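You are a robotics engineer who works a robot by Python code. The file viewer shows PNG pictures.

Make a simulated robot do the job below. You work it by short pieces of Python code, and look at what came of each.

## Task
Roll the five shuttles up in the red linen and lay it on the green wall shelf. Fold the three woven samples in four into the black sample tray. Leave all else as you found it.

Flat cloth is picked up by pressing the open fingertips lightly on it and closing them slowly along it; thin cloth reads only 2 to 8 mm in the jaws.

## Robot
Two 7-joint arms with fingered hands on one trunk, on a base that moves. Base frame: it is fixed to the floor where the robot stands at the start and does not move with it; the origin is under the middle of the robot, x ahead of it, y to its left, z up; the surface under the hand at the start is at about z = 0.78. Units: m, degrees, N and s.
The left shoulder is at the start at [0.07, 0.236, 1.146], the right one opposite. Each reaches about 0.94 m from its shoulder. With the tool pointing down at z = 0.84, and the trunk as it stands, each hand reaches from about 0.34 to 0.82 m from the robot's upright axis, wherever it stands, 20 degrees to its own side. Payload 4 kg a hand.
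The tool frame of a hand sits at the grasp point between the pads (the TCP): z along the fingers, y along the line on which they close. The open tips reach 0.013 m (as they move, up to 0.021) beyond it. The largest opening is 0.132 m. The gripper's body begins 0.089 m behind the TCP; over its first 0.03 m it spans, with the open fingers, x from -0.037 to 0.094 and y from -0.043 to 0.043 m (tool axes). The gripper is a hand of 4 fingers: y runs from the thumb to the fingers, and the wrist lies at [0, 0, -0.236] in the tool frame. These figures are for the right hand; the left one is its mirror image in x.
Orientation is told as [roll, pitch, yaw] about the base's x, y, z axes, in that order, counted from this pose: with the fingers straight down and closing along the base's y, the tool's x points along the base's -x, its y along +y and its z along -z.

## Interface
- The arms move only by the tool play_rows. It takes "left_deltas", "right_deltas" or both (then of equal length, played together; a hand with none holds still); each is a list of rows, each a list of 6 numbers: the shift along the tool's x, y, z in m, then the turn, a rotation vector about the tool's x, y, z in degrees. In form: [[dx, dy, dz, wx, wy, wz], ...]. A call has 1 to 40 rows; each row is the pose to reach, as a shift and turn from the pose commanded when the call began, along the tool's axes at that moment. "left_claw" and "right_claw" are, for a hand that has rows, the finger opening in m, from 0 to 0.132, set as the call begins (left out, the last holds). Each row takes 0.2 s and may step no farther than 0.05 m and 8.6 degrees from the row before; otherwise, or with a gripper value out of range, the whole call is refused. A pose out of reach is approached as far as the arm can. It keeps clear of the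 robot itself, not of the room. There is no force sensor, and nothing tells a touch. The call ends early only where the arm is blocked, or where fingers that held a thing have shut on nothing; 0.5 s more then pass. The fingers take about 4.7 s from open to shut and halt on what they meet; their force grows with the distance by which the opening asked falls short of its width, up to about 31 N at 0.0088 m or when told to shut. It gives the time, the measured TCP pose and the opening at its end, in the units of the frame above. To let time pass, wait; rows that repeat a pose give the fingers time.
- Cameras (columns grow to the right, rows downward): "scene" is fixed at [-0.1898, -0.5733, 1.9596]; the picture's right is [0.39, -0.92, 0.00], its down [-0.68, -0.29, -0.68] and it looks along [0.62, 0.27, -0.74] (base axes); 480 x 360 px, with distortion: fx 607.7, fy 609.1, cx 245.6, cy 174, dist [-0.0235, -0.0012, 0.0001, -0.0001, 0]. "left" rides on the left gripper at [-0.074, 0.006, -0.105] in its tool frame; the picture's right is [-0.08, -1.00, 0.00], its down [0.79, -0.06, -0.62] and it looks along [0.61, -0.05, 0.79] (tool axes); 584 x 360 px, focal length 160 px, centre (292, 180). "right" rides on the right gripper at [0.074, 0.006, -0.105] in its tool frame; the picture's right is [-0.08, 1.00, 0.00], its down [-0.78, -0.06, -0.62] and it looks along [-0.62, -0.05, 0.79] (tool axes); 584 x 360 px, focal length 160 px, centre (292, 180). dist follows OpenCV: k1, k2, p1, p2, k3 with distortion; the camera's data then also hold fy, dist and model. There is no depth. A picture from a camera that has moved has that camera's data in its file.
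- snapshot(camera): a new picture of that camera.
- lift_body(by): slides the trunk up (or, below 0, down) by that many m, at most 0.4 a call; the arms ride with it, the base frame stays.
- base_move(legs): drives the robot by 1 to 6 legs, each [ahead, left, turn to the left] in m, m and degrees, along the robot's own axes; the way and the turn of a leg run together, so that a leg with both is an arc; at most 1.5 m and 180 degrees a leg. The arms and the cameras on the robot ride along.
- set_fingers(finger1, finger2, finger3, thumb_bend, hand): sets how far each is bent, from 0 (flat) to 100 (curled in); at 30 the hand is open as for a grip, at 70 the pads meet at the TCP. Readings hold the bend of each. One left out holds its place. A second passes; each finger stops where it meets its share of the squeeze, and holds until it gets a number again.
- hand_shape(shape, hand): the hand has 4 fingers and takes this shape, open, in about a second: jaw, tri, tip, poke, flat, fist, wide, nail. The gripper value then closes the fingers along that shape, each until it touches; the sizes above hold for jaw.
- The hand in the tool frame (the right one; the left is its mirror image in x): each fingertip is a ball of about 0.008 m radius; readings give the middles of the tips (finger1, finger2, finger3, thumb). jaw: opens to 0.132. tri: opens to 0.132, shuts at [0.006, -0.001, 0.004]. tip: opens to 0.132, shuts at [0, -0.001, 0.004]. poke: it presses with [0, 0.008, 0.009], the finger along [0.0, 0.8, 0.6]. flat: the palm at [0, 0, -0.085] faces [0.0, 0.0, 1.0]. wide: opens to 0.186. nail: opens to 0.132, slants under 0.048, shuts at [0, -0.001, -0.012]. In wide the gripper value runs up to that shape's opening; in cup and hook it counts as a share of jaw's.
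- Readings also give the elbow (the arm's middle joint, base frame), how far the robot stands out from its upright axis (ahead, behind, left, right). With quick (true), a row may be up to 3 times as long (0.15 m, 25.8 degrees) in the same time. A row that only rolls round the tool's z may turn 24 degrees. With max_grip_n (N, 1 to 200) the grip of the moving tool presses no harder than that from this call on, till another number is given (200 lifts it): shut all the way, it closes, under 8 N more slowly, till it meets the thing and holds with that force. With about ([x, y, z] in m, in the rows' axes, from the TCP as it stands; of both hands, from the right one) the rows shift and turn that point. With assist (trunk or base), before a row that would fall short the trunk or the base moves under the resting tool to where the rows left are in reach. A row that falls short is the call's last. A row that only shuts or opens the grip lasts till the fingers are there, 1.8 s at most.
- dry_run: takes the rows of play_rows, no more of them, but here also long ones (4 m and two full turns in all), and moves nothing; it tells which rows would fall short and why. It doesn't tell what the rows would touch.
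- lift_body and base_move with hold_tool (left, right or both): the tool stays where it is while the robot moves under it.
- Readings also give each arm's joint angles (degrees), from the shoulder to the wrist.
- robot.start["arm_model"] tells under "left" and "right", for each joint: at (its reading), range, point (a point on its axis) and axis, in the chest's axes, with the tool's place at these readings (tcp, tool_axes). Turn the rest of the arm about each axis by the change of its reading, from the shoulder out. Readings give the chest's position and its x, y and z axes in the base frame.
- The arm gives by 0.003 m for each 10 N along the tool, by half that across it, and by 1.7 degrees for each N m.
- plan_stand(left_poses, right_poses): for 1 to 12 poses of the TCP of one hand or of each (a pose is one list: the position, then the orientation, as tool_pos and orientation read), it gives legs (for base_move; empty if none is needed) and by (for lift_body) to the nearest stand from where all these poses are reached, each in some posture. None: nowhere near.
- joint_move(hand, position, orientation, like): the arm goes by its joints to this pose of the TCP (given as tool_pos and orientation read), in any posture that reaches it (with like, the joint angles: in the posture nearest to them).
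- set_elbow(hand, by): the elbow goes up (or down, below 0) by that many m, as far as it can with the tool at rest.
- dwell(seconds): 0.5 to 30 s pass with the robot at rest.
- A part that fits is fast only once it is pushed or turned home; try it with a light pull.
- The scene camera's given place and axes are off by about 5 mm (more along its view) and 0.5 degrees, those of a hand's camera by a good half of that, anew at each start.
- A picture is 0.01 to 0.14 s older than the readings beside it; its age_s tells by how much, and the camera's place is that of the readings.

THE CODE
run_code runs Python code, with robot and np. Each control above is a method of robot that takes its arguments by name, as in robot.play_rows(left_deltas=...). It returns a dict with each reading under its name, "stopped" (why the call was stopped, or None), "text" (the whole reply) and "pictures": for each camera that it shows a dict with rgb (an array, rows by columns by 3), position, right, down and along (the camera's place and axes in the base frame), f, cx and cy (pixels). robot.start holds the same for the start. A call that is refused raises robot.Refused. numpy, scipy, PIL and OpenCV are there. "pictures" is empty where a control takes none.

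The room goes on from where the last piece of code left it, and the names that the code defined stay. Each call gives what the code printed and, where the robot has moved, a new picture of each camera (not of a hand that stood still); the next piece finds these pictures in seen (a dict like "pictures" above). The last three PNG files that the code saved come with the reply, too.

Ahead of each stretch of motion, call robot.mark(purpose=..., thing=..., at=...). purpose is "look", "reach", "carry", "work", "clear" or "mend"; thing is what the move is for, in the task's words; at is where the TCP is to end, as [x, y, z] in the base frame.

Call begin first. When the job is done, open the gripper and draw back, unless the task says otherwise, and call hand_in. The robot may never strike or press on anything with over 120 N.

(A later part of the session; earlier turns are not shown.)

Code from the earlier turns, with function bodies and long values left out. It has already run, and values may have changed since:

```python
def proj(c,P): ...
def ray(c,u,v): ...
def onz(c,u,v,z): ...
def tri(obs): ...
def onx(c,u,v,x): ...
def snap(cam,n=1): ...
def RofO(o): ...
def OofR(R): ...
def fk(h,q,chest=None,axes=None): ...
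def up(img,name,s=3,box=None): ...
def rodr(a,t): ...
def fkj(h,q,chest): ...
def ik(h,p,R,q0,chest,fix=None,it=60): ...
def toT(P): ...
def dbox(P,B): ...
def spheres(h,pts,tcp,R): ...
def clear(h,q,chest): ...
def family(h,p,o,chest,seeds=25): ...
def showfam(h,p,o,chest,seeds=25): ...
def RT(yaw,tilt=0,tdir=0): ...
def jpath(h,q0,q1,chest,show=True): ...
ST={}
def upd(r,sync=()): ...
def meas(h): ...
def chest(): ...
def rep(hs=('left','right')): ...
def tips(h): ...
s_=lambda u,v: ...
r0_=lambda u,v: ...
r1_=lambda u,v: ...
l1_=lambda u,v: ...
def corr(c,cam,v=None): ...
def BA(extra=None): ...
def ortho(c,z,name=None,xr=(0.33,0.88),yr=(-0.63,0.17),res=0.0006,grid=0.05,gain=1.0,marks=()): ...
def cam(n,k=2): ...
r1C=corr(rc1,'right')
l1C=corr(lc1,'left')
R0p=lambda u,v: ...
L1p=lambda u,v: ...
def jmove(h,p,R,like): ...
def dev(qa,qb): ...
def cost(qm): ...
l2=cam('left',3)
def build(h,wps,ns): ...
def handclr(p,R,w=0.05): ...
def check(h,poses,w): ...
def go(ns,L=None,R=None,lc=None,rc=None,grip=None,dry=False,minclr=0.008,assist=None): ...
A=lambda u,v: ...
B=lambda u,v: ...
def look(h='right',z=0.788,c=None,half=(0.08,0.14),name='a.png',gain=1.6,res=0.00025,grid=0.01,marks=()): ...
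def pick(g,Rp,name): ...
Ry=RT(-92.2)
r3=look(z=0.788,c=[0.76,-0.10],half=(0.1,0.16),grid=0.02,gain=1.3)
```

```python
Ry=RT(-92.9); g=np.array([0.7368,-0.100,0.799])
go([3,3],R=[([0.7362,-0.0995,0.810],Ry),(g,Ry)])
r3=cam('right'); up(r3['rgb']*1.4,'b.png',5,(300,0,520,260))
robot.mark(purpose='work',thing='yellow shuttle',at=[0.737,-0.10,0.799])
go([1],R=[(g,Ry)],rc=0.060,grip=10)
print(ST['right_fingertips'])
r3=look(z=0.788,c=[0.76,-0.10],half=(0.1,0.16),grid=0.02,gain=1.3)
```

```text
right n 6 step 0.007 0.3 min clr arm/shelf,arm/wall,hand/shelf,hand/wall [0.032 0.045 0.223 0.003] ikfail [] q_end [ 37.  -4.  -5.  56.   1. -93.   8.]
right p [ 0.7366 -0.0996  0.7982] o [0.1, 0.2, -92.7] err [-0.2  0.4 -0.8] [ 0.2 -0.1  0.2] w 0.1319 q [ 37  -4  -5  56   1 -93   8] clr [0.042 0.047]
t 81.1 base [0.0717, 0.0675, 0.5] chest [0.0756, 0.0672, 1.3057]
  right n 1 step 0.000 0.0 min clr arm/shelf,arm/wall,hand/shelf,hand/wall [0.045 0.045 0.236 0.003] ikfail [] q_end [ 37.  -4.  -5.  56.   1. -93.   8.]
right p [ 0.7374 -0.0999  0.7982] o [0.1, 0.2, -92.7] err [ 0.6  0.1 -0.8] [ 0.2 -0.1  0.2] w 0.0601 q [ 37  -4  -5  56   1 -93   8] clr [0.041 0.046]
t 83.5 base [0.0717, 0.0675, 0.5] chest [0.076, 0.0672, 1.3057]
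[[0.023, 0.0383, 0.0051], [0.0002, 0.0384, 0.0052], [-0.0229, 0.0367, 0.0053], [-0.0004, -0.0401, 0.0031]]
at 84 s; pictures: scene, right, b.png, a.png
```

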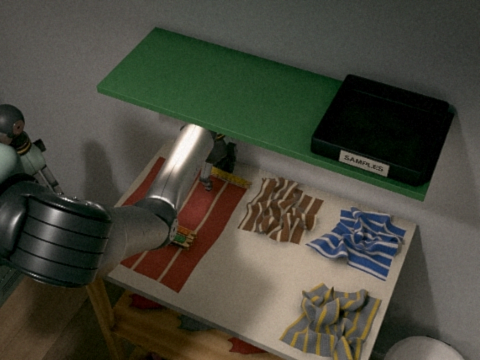

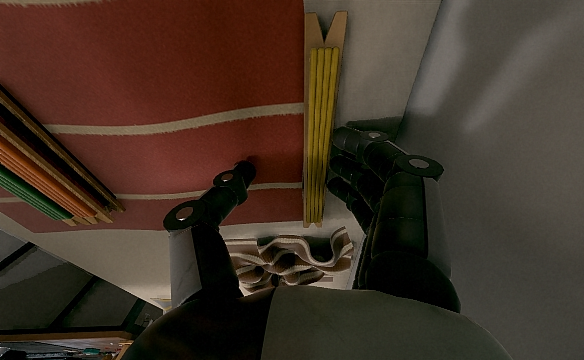

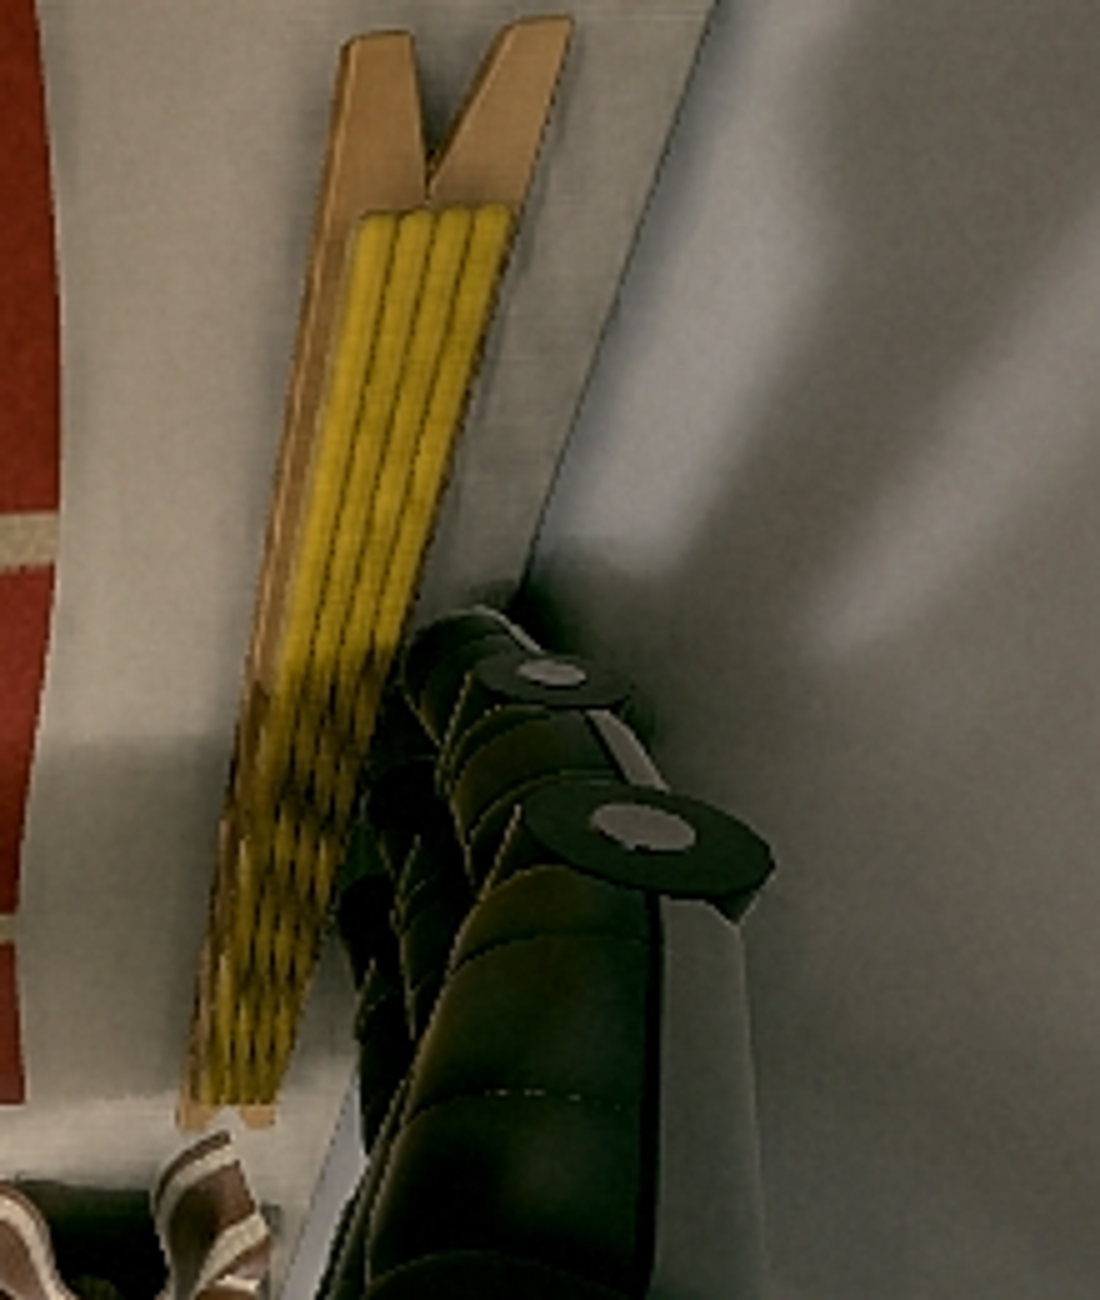

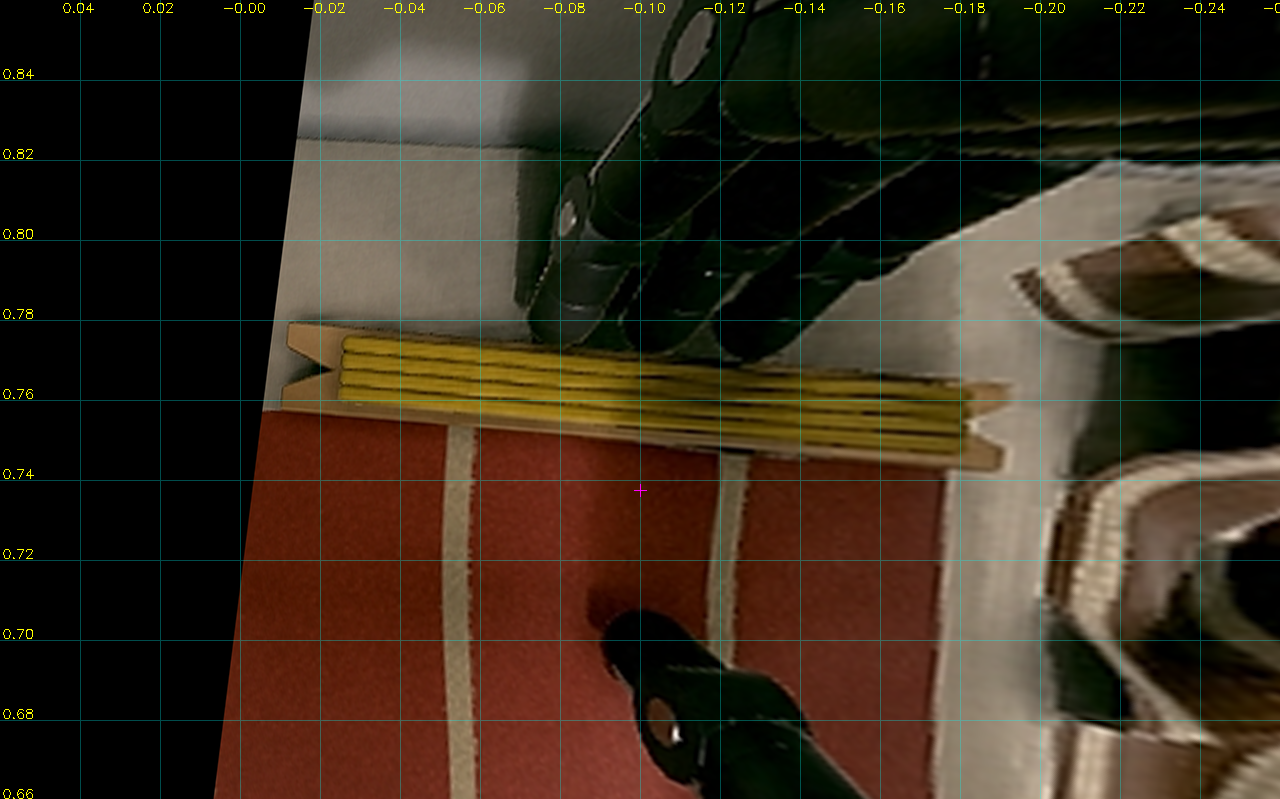

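```python
Ry=RT(-94.5); g=np.array([0.7585,-0.101,0.7958])
robot.mark(purpose='reach',thing='yellow shuttle',at=[0.759,-0.101,0.796])
go([8],R=[(g,Ry)],rc=0.026,grip=10)
go([1],R=[(g,Ry)],rc=0.0,grip=10); print(ST['right_fingertips'])
if not 0.013<ST['right_gripper_width']<0.024: raise RuntimeError('odd grip')
robot.mark(purpose='carry',thing='yellow shuttle',at=[0.536,-0.045,0.822])
go([3],R=[(g+[-0.006,0.001,0.018],Ry)])
r3=cam('right'); up(r3['rgb']*1.6,'b.png',3)
```

```text
right n 8 step 0.004 0.3 min clr arm/shelf,arm/wall,hand/shelf,hand/wall [0.035 0.023 0.236 0.016] ikfail [] q_end [ 43.  -4.  -4.  46.   2. -89.   9.]
right p [ 0.7589 -0.101   0.795 ] o [-0.2, 0.2, -94.2] err [ 0.4  0.  -0.8] [0.2 0.2 0.3] w 0.0255 q [ 43  -4  -4  46   2 -89   9] clr [0.032 0.024]
t 85.4 base [0.0718, 0.0675, 0.5] chest [0.0762, 0.0672, 1.3057]
  right n 1 step 0.000 0.0 min clr arm/shelf,arm/wall,hand/shelf,hand/wall [0.036 0.023 0.239 0.02 ] ikfail [] q_end [ 43.  -4.  -4.  46.   2. -89.   9.]
right p [ 0.759  -0.1011  0.7966] o [-0.1, 0.2, -94.2] err [ 0.5 -0.1  0.8] [0.2 0.1 0.3] w 0.0141 q [ 43  -4  -4  46   2 -89   9] clr [0.032 0.024]
t 86.7 base [0.0718, 0.0675, 0.5] chest [0.0756, 0.0673, 1.3057]
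[[0.023, 0.0164, 0.006], [-0.0001, 0.0157, 0.0047], [-0.0232, 0.0147, 0.0056], [0.0001, -0.0175, 0.0044]]
  right n 3 step 0.009 0.0 min clr arm/shelf,arm/wall,hand/shelf,hand/wall [0.03  0.024 0.221 0.022] ikfail [] q_end [ 41.  -4.  -5.  52.   2. -93.   9.]
right p [ 0.753  -0.0996  0.8126] o [-0.2, 0.2, -94.2] err [ 0.5  0.4 -1.2] [0.2 0.2 0.3] w 0.006 q [ 41  -4  -5  52   2 -93   9] clr [0.027 0.03 ]
t 87.8 base [0.0718, 0.0675, 0.5] chest [0.0762, 0.0672, 1.3057]
at 88 s; pictures: scene, right, b.png
```

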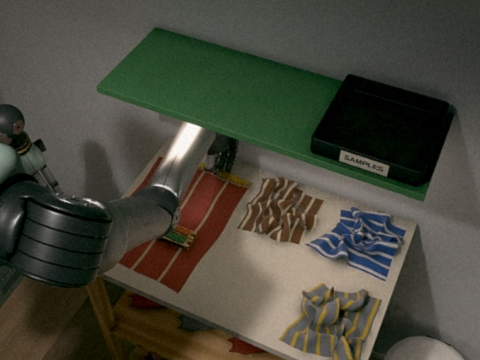

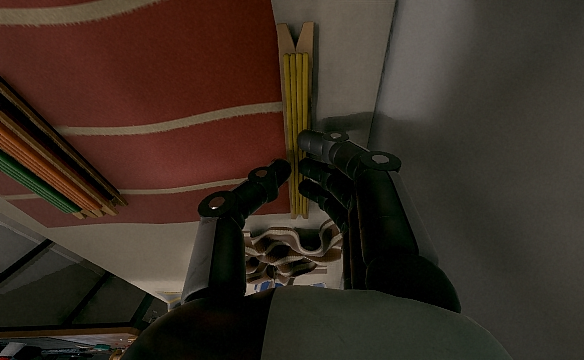

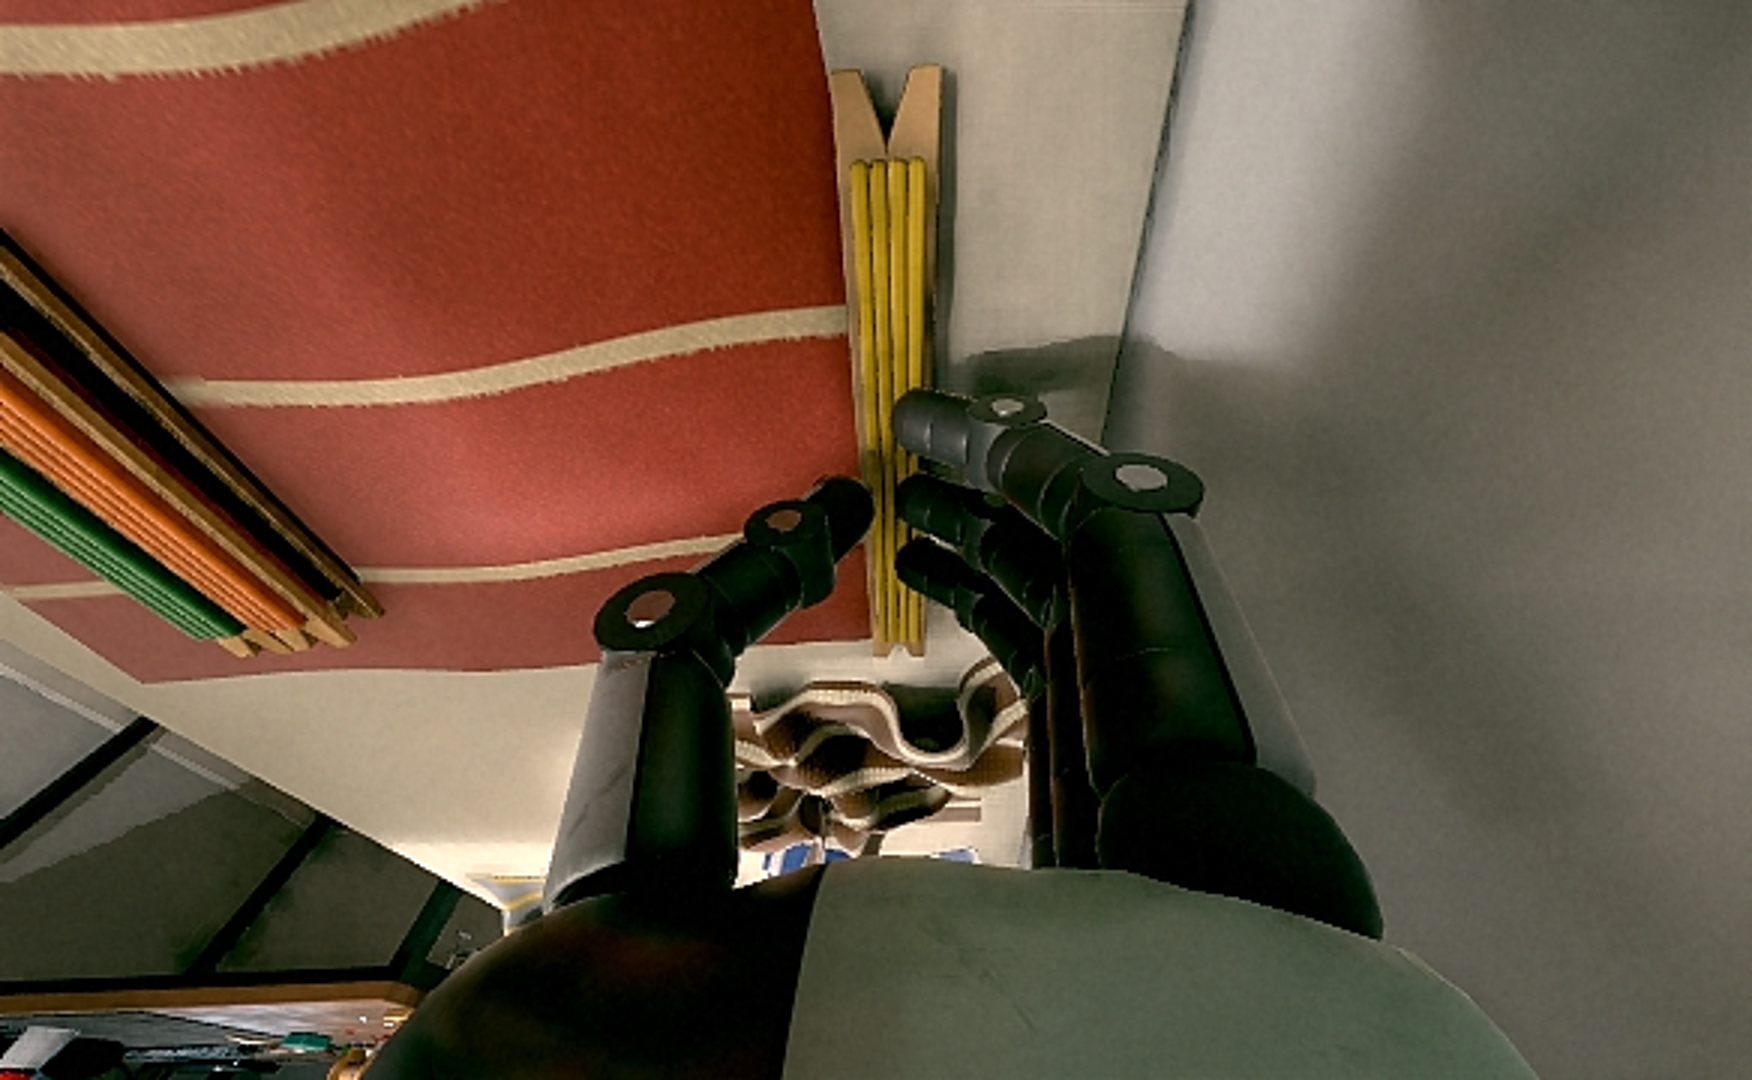

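```python
r3=look(z=0.788,c=[0.76,-0.10],half=(0.1,0.16),grid=0.02,gain=1.3); print(ST['right_fingertips'])
```

```text
[[0.0227, 0.0113, 0.0058], [0.0005, 0.0114, 0.0055], [-0.0228, 0.0099, 0.0053], [0.0005, -0.0112, 0.0027]]
at 88 s; pictures: a.png
```

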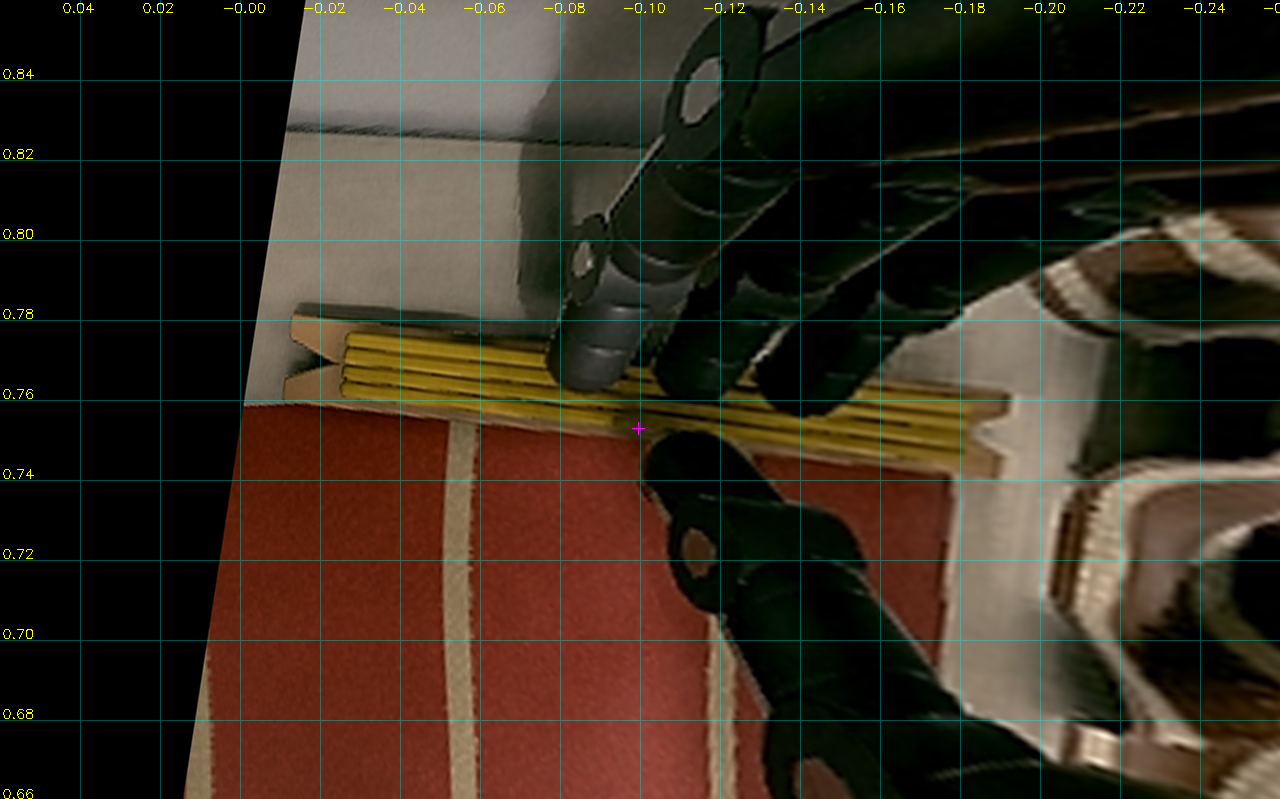

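```python
Ry=RT(-96.0); g=np.array([0.7595,-0.101,0.7915])
robot.mark(purpose='mend',thing='yellow shuttle',at=[0.7595,-0.101,0.793])
go([5,4],R=[([0.7585,-0.101,0.809],Ry),(g,Ry)],rc=0.030,grip=10); print(ST['right_fingertips']); print(tips('right').round(4))
r3=cam('right'); up(r3['rgb']*1.6,'b.png',6,(200,80,400,240))
```

```text
right n 9 step 0.006 0.4 min clr arm/shelf,arm/wall,hand/shelf,hand/wall [0.03  0.022 0.221 0.019] ikfail [] q_end [ 43.  -4.  -4.  45.   2. -88.  10.]
right p [ 0.7592 -0.1011  0.7936] o [0.0, -0.3, -95.7] err [-0.3 -0.1  2.1] [-0.3  0.   0.3] w 0.0301 q [ 43  -4  -5  45   2 -88  10] clr [0.031 0.024]
t 89.9 base [0.0717, 0.0675, 0.5] chest [0.0748, 0.0675, 1.3062]
[[0.0228, 0.0214, 0.0052], [-0.0001, 0.0231, 0.0052], [-0.0229, 0.0233, 0.0052], [-0.0002, -0.0253, 0.003]]
[[ 0.7828 -0.0806  0.7883]
 [ 0.7822 -0.1035  0.7884]
 [ 0.7801 -0.1262  0.7885]
 [ 0.734  -0.0988  0.7906]]
at 90 s; pictures: scene, right, b.png
```

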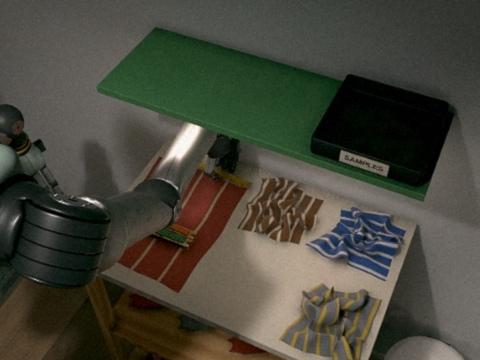

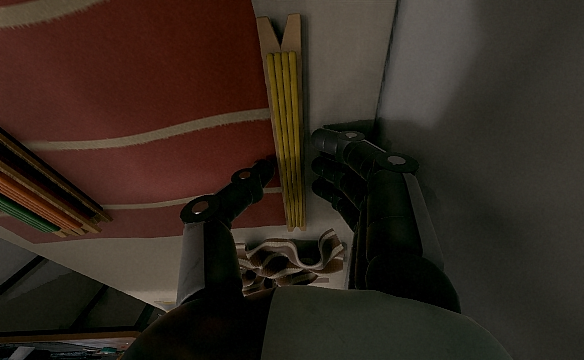

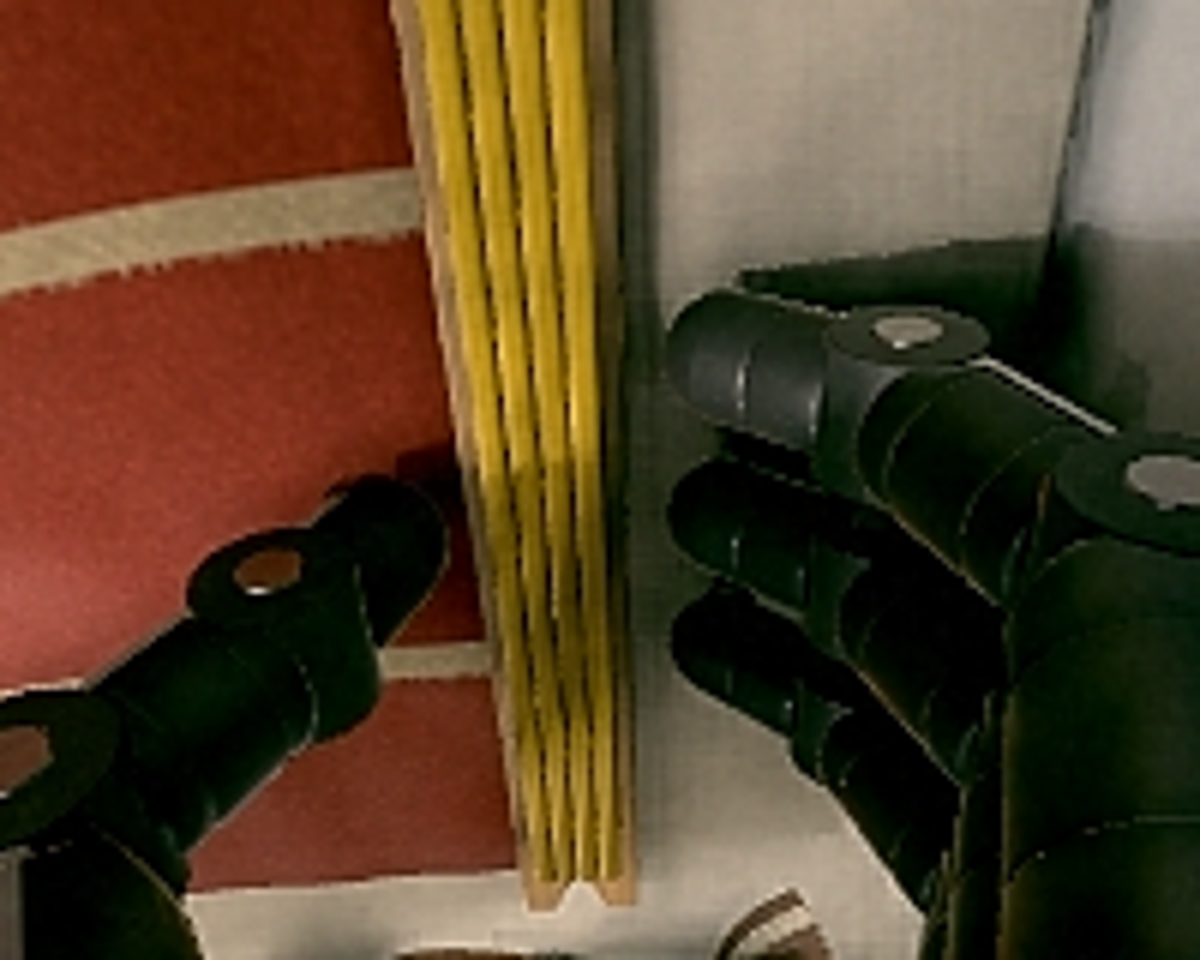

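```python
go([1],R=[(g+[0,0,0.0005],Ry)],rc=0.0,grip=10); print(ST['right_fingertips'])
if not 0.0155<ST['right_gripper_width']<0.024: raise RuntimeError('odd grip')
robot.mark(purpose='carry',thing='yellow shuttle',at=[0.536,-0.045,0.822])
go([4],R=[(g+[-0.008,0.002,0.022],Ry)])
r3=cam('right'); up(r3['rgb']*1.6,'b.png',3)
```

```text
right n 1 step 0.000 0.0 min clr arm/shelf,arm/wall,hand/shelf,hand/wall [0.035 0.022 0.243 0.019] ikfail [] q_end [ 44.  -4.  -4.  44.   2. -88.  10.]
right p [ 0.7605 -0.1007  0.794 ] o [-0.2, -0.3, -95.8] err [1.  0.3 2. ] [-0.3  0.2  0.2] w 0.017 q [ 43  -4  -5  44   2 -88  10] clr [0.031 0.023]
t 91.2 base [0.0718, 0.0675, 0.5] chest [0.0756, 0.0675, 1.3059]
[[0.0222, 0.0152, 0.0049], [-0.0005, 0.0155, 0.0045], [-0.0227, 0.0141, 0.0044], [-0.0002, -0.0202, 0.0031]]
  right n 4 step 0.008 0.0 min clr arm/shelf,arm/wall,hand/shelf,hand/wall [0.03  0.023 0.222 0.02 ] ikfail [] q_end [ 41.  -4.  -5.  52.   3. -93.  10.]
right p [ 0.7521 -0.0992  0.8124] o [-0.1, -0.3, -95.8] err [ 0.6 -0.2 -1.1] [-0.3  0.1  0.2] w 0.0159 q [ 41  -4  -6  52   3 -93  10] clr [0.027 0.03 ]
t 92.3 base [0.0718, 0.0675, 0.5] chest [0.0765, 0.0671, 1.3058]
at 92 s; pictures: scene, right, b.png
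```

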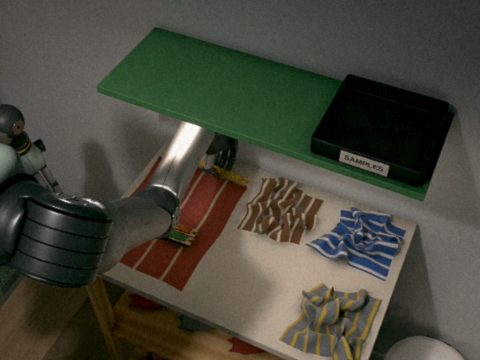

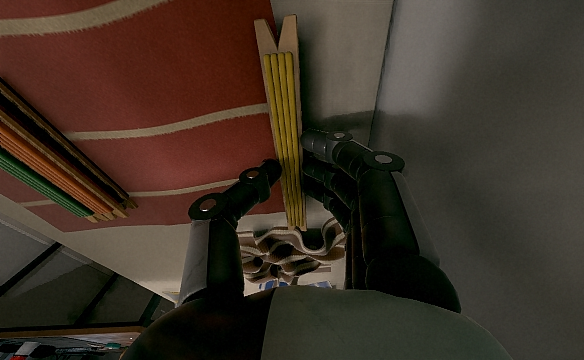

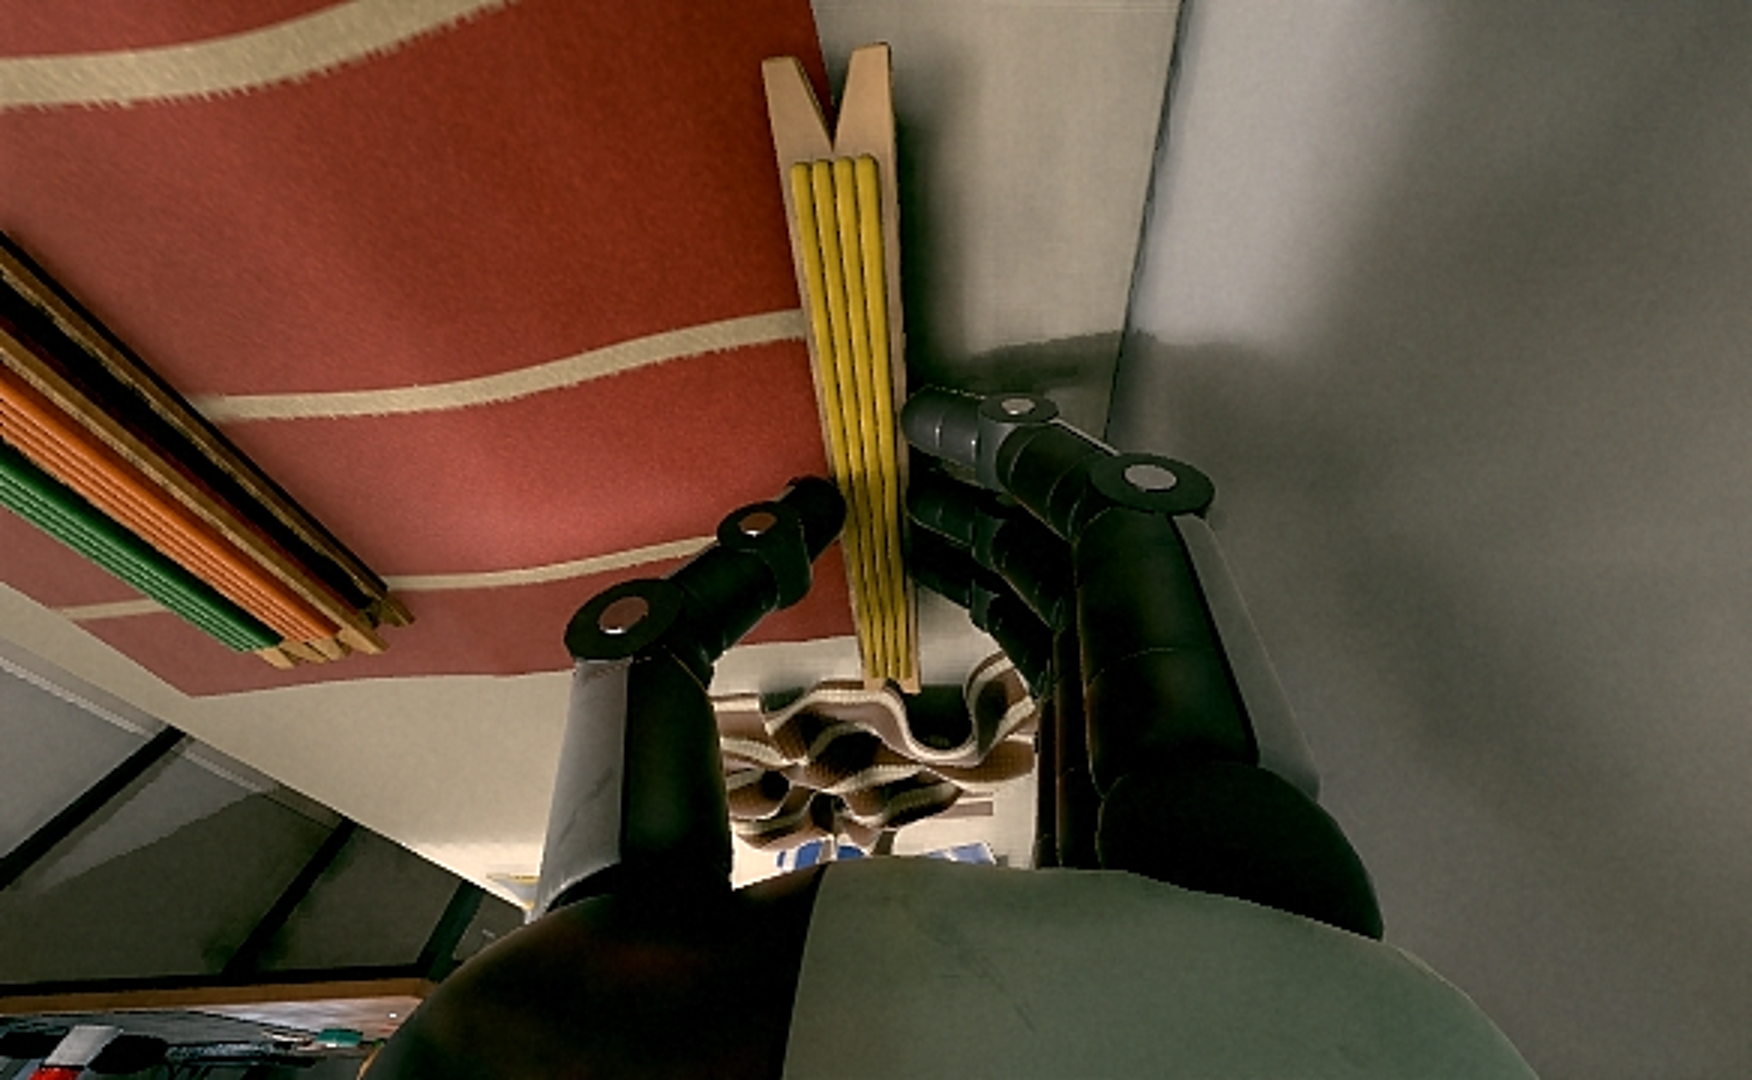

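```python
Rl=RT(-92.3)
go([7,5],R=[([0.62,-0.06,0.827],RT(-93,3)),([0.540,-0.044,0.829],Rl)])
r3=look(z=0.803,grid=0.02); print(ST['right_fingertips']); up(r3['rgb']*1.8,'b.png',6,(200,0,400,240))
l3=cam('left'); up(l3['rgb']*1.6,'c.png',7,(0,150,200,310))
```

```text
right n 12 step 0.026 0.9 min clr arm/shelf,arm/wall,hand/shelf,hand/wall [0.016 0.036 0.205 0.032] ikfail [] q_end [   6.   -1.  -19.  106.    5. -112.   17.]
right p [ 0.54   -0.0439  0.8287] o [0.1, -0.2, -92.3] err [ 0.   0.1 -0.3] [-0.2 -0.1  0. ] w 0.0159 q [   6    0  -20  105    5 -111   17] clr [0.032 0.245]
t 95.1 base [0.0718, 0.0675, 0.5] chest [0.0753, 0.0673, 1.306]
[[0.0222, 0.0152, 0.0049], [-0.0005, 0.0155, 0.0045], [-0.0227, 0.0141, 0.0044], [-0.0002, -0.0176, 0.0024]]
at 95 s; pictures: scene, right, a.png, b.png, c.png
```

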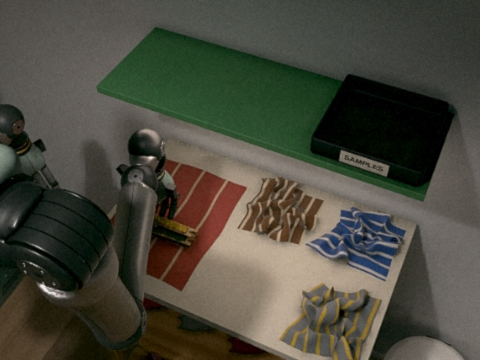

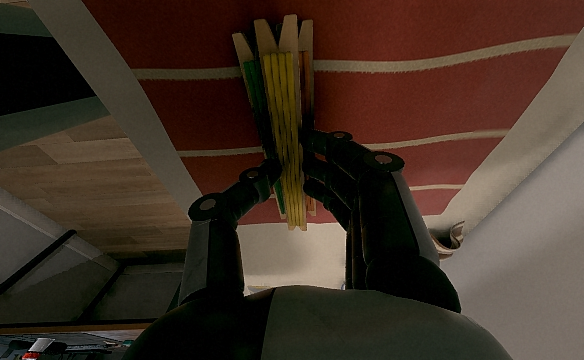

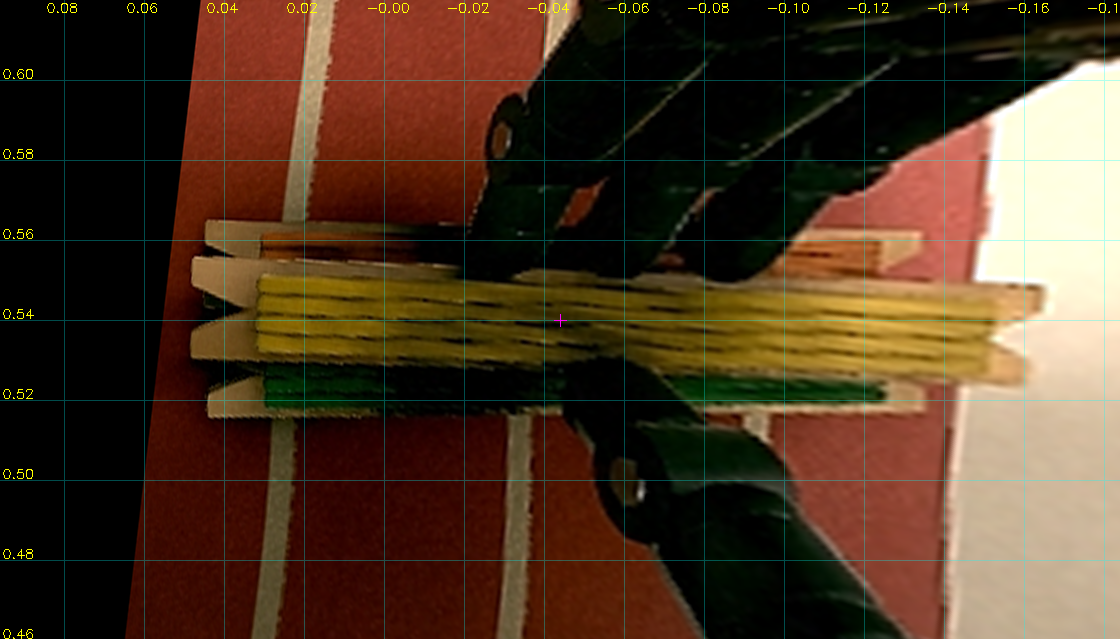

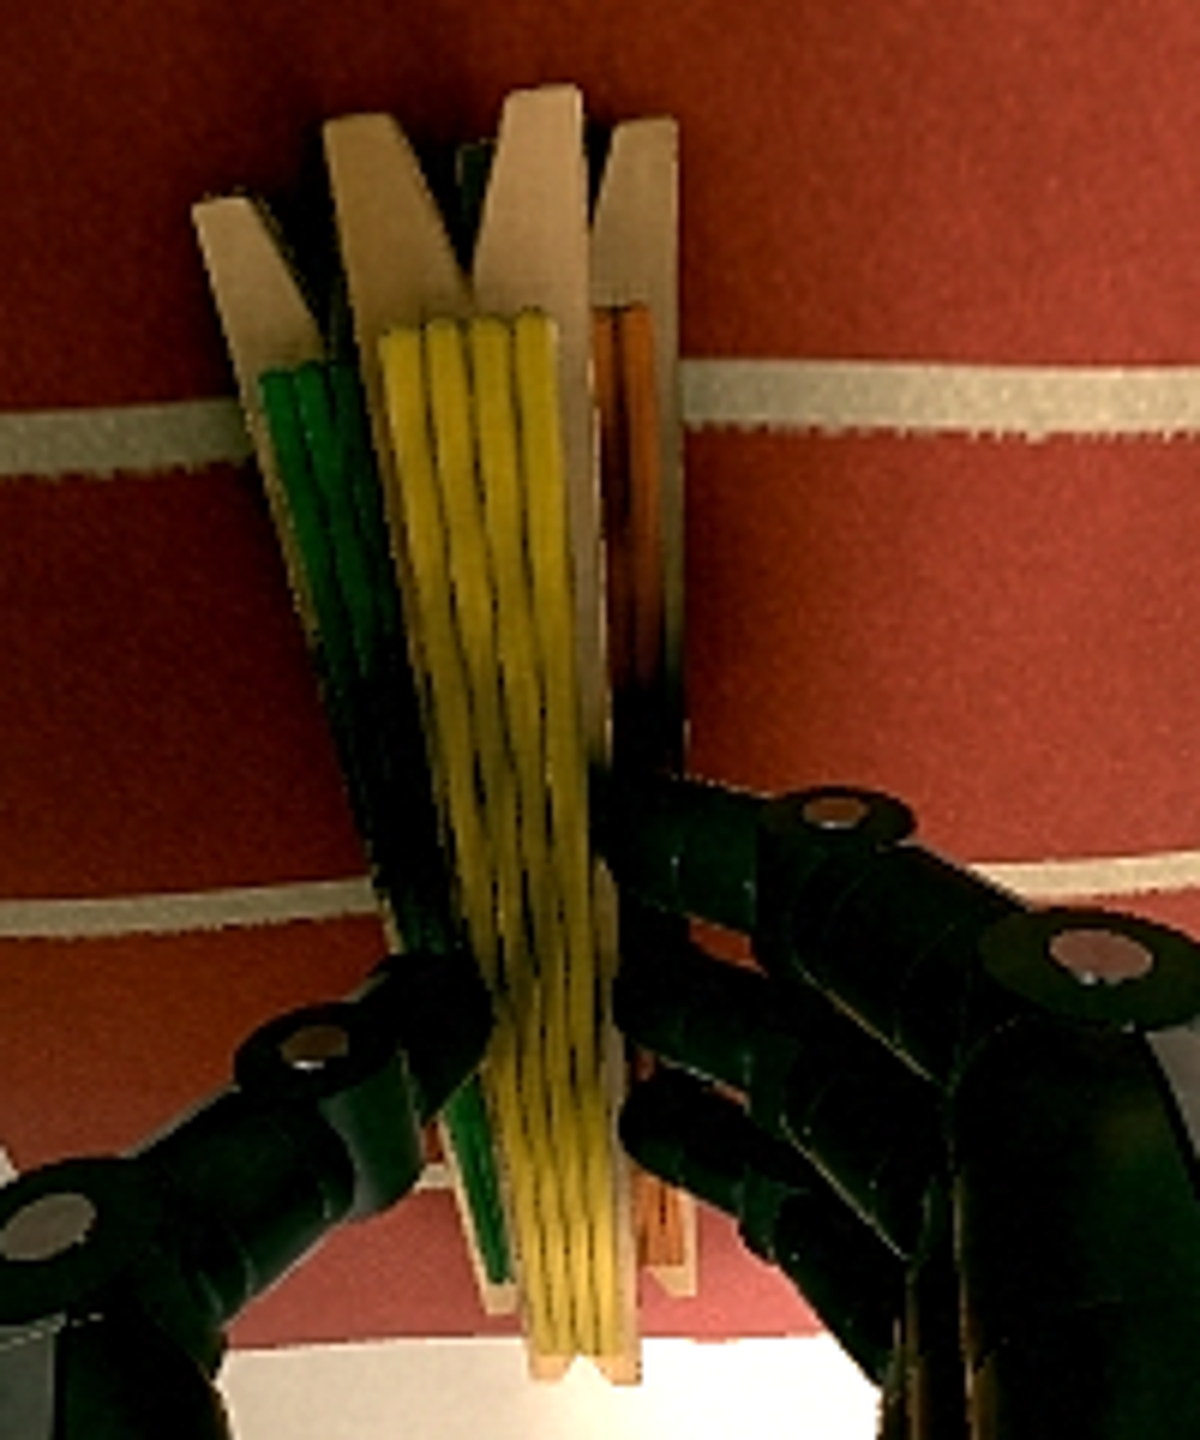

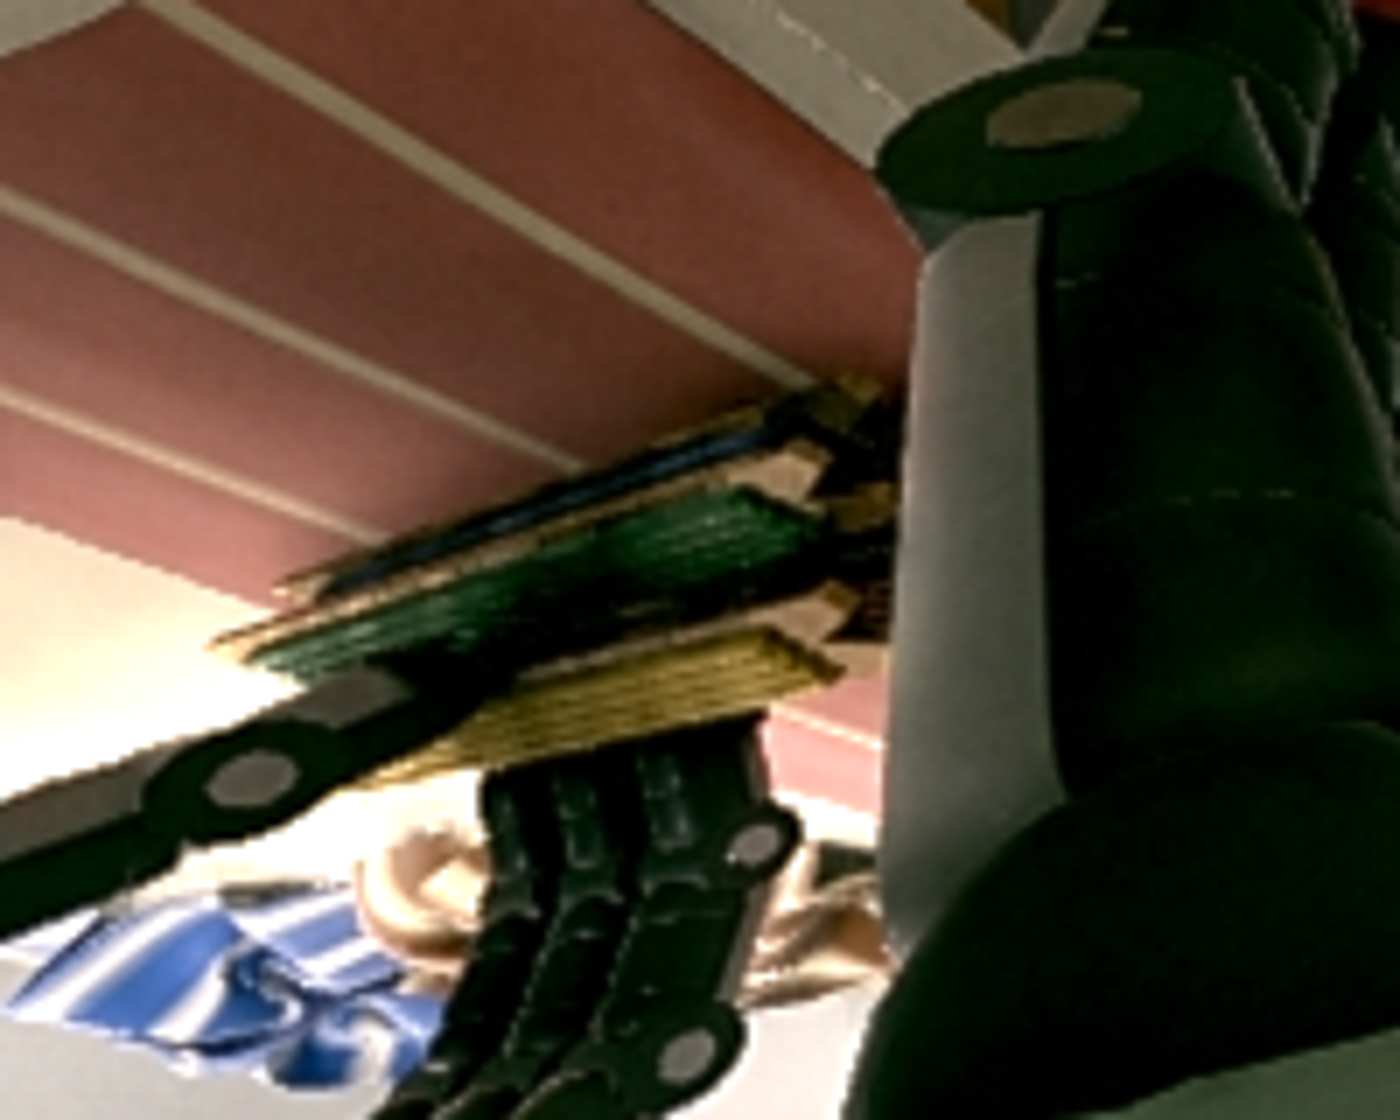

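```python
Rl=RT(-90.8); pl=np.array([0.5395,-0.044,0.8215])
go([3],R=[(pl,Rl)])
robot.mark(purpose='clear',thing='yellow shuttle',at=[0.53,-0.045,0.845])
go([1],R=[(pl,Rl)],rc=0.036)
r4=look(z=0.813,grid=0.02,name='b.png')
robot.mark(purpose='reach',thing='red linen',at=[0.425,-0.12,0.795])
go([3,4],R=[(pl+[-0.002,0,0.022],RT(-90.8,5)),([0.47,-0.035,0.847],RT(-68,10))],rc=0.05)
upd(robot.base_move(legs=[[0.0,-0.097,0]]),('left','right')); rep()
sc3=cam('scene',3); ortho(sc3,0.782,'a.png',xr=(0.35,0.85),yr=(-0.3,0.2),res=0.0005,gain=1.4)
```

```text
right n 3 step 0.004 0.7 min clr arm/shelf,arm/wall,hand/shelf,hand/wall [0.034 0.244 0.208 0.242] ikfail [] q_end [   6.   -1.  -19.  104.    4. -111.   15.]
right p [ 0.5394 -0.0435  0.8219] o [-0.1, -0.2, -90.8] err [-0.1  0.5  0.4] [-0.2  0.1 -0. ] w 0.0159 q [   6    0  -19  104    4 -110   16] clr [0.037 0.245]
t 96.1 base [0.0718, 0.0675, 0.5] chest [0.075, 0.0674, 1.3061]
  right n 1 step 0.000 0.0 min clr arm/shelf,arm/wall,hand/shelf,hand/wall [0.038 0.244 0.214 0.242] ikfail [] q_end [   6.   -1.  -19.  104.    4. -110.   15.]
right p [ 0.5395 -0.0435  0.8209] o [-0.1, -0.2, -90.8] err [ 0.   0.5 -0.6] [-0.2  0.1 -0. ] w 0.0347 q [   6    0  -19  104    4 -110   16] clr [0.038 0.245]
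t 97.5 base [0.0718, 0.0675, 0.5] chest [0.0753, 0.0674, 1.306]
  right n 7 step 0.023 8.0 min clr arm/shelf,arm/wall,hand/shelf,hand/wall [0.037 0.246 0.187 0.243] ikfail [] q_end [  -7.    7.  -26.  124.   -3. -106.    7.]
right p [ 0.47   -0.0345  0.8463] o [9.3, -3.5, -68.2] err [ 0.   0.5 -0.7] [0.2 0.1 0.1] w 0.049 q [  -7    7  -26  124   -3 -106    8] clr [0.123 0.331]
t 99.4 base [0.0718, 0.0675, 0.5] chest [0.0744, 0.0672, 1.306]
left p [0.51   0.1848 0.8259] o [-2.3, 4.3, 155.0] err [0. 0. 0.] [0. 0. 0.] w 0.1319 q [  -5    0   -3  117   -2 -107 -110] clr [0.103 0.29 ]
right p [ 0.4708 -0.1316  0.847 ] o [9.3, -3.6, -68.4] err [0. 0. 0.] [0. 0. 0.] w 0.049 q [  -7    8  -26  124   -3 -106    8] clr [0.12  0.328]
t 101.1 base [0.0751, -0.0294, 0.1] chest [0.0748, -0.0294, 1.3059]
at 101 s; pictures: scene, right, left, b.png, a.png
```

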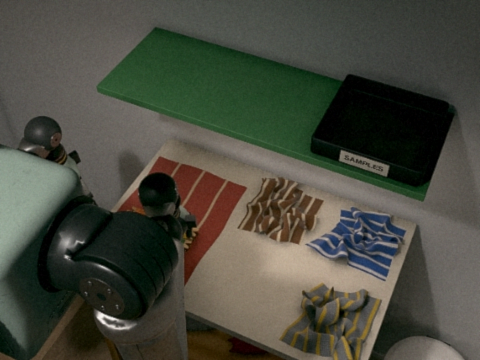

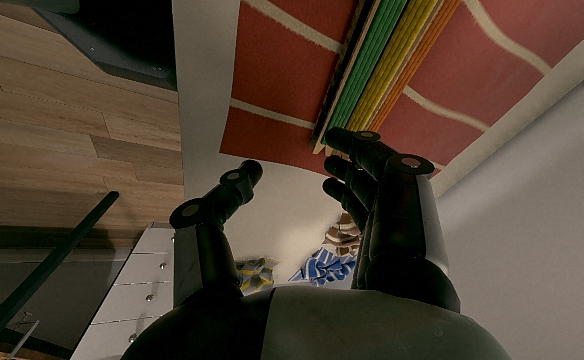

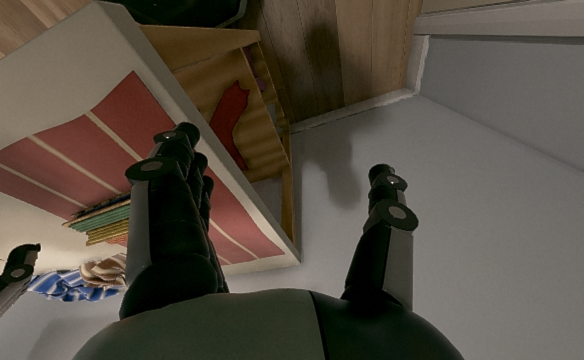

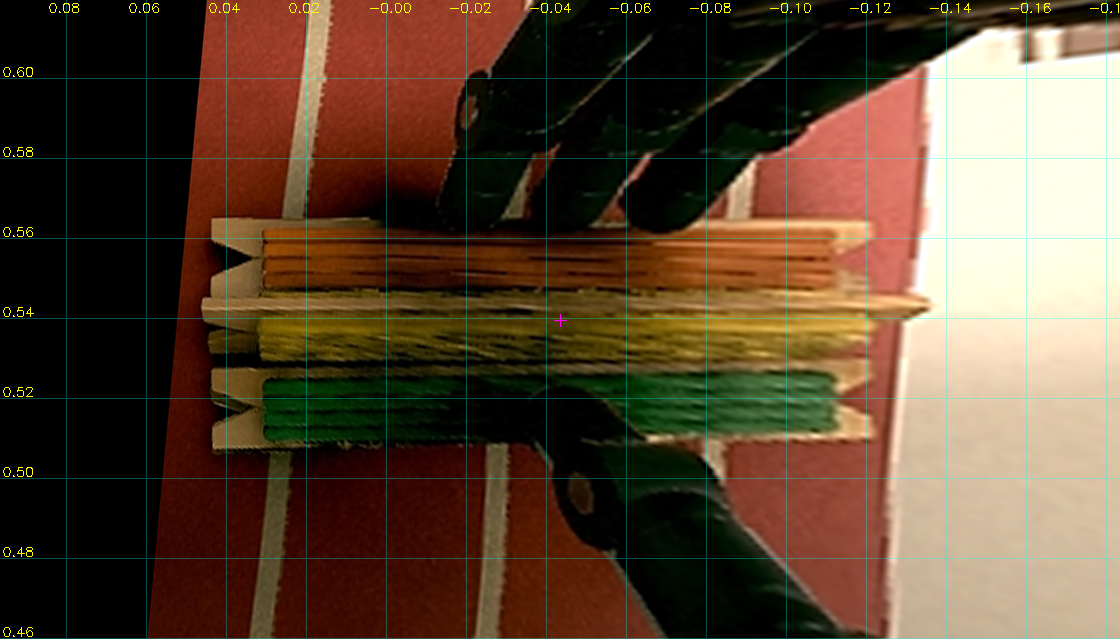

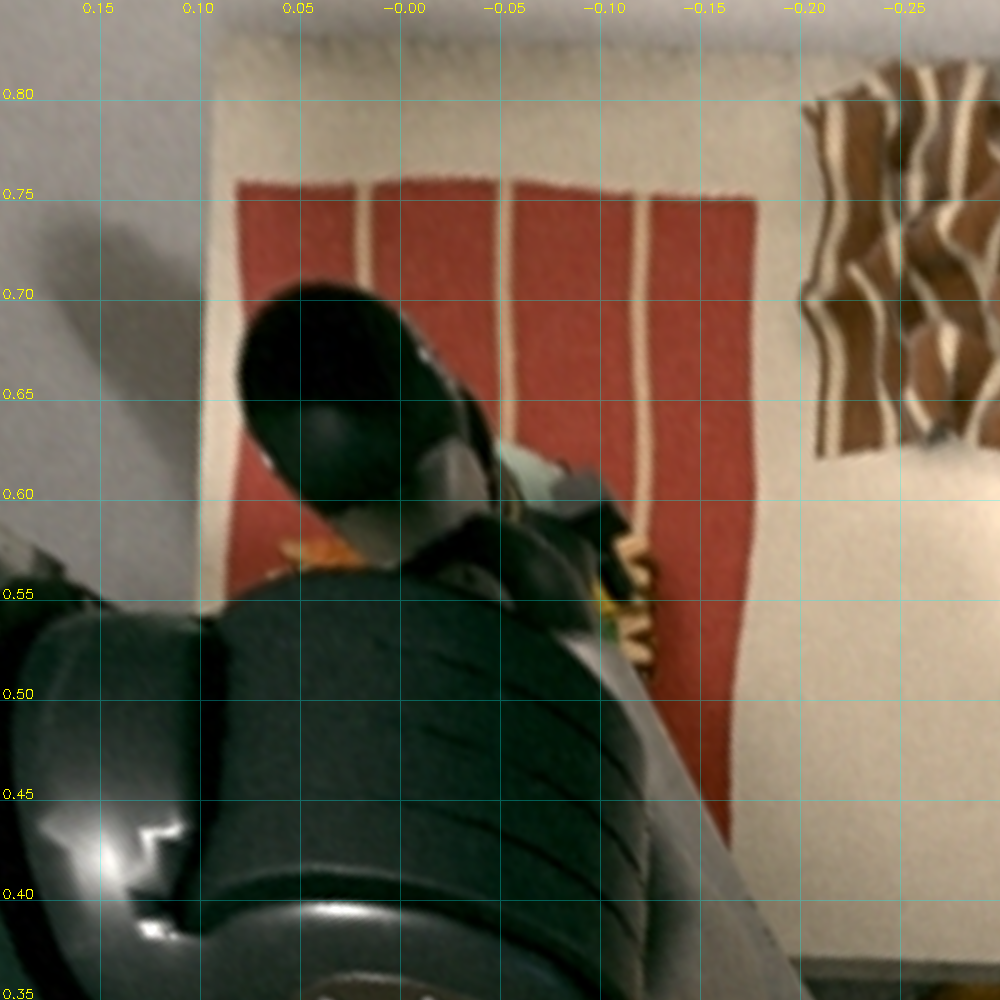

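```python
r5=cam('right',2); l5=cam('left',2)
ortho(r5,0.782,'a.png',xr=(0.36,0.62),yr=(-0.22,0.14),res=0.0003,grid=0.02,gain=1.5)
ortho(l5,0.782,'b.png',xr=(0.36,0.62),yr=(-0.22,0.14),res=0.0003,grid=0.02,gain=1.5)
up(l5['rgb']*1.6,'c.png',8,(30,160,170,280))
```

```text
at 101 s; pictures: a.png, b.png, c.png
```

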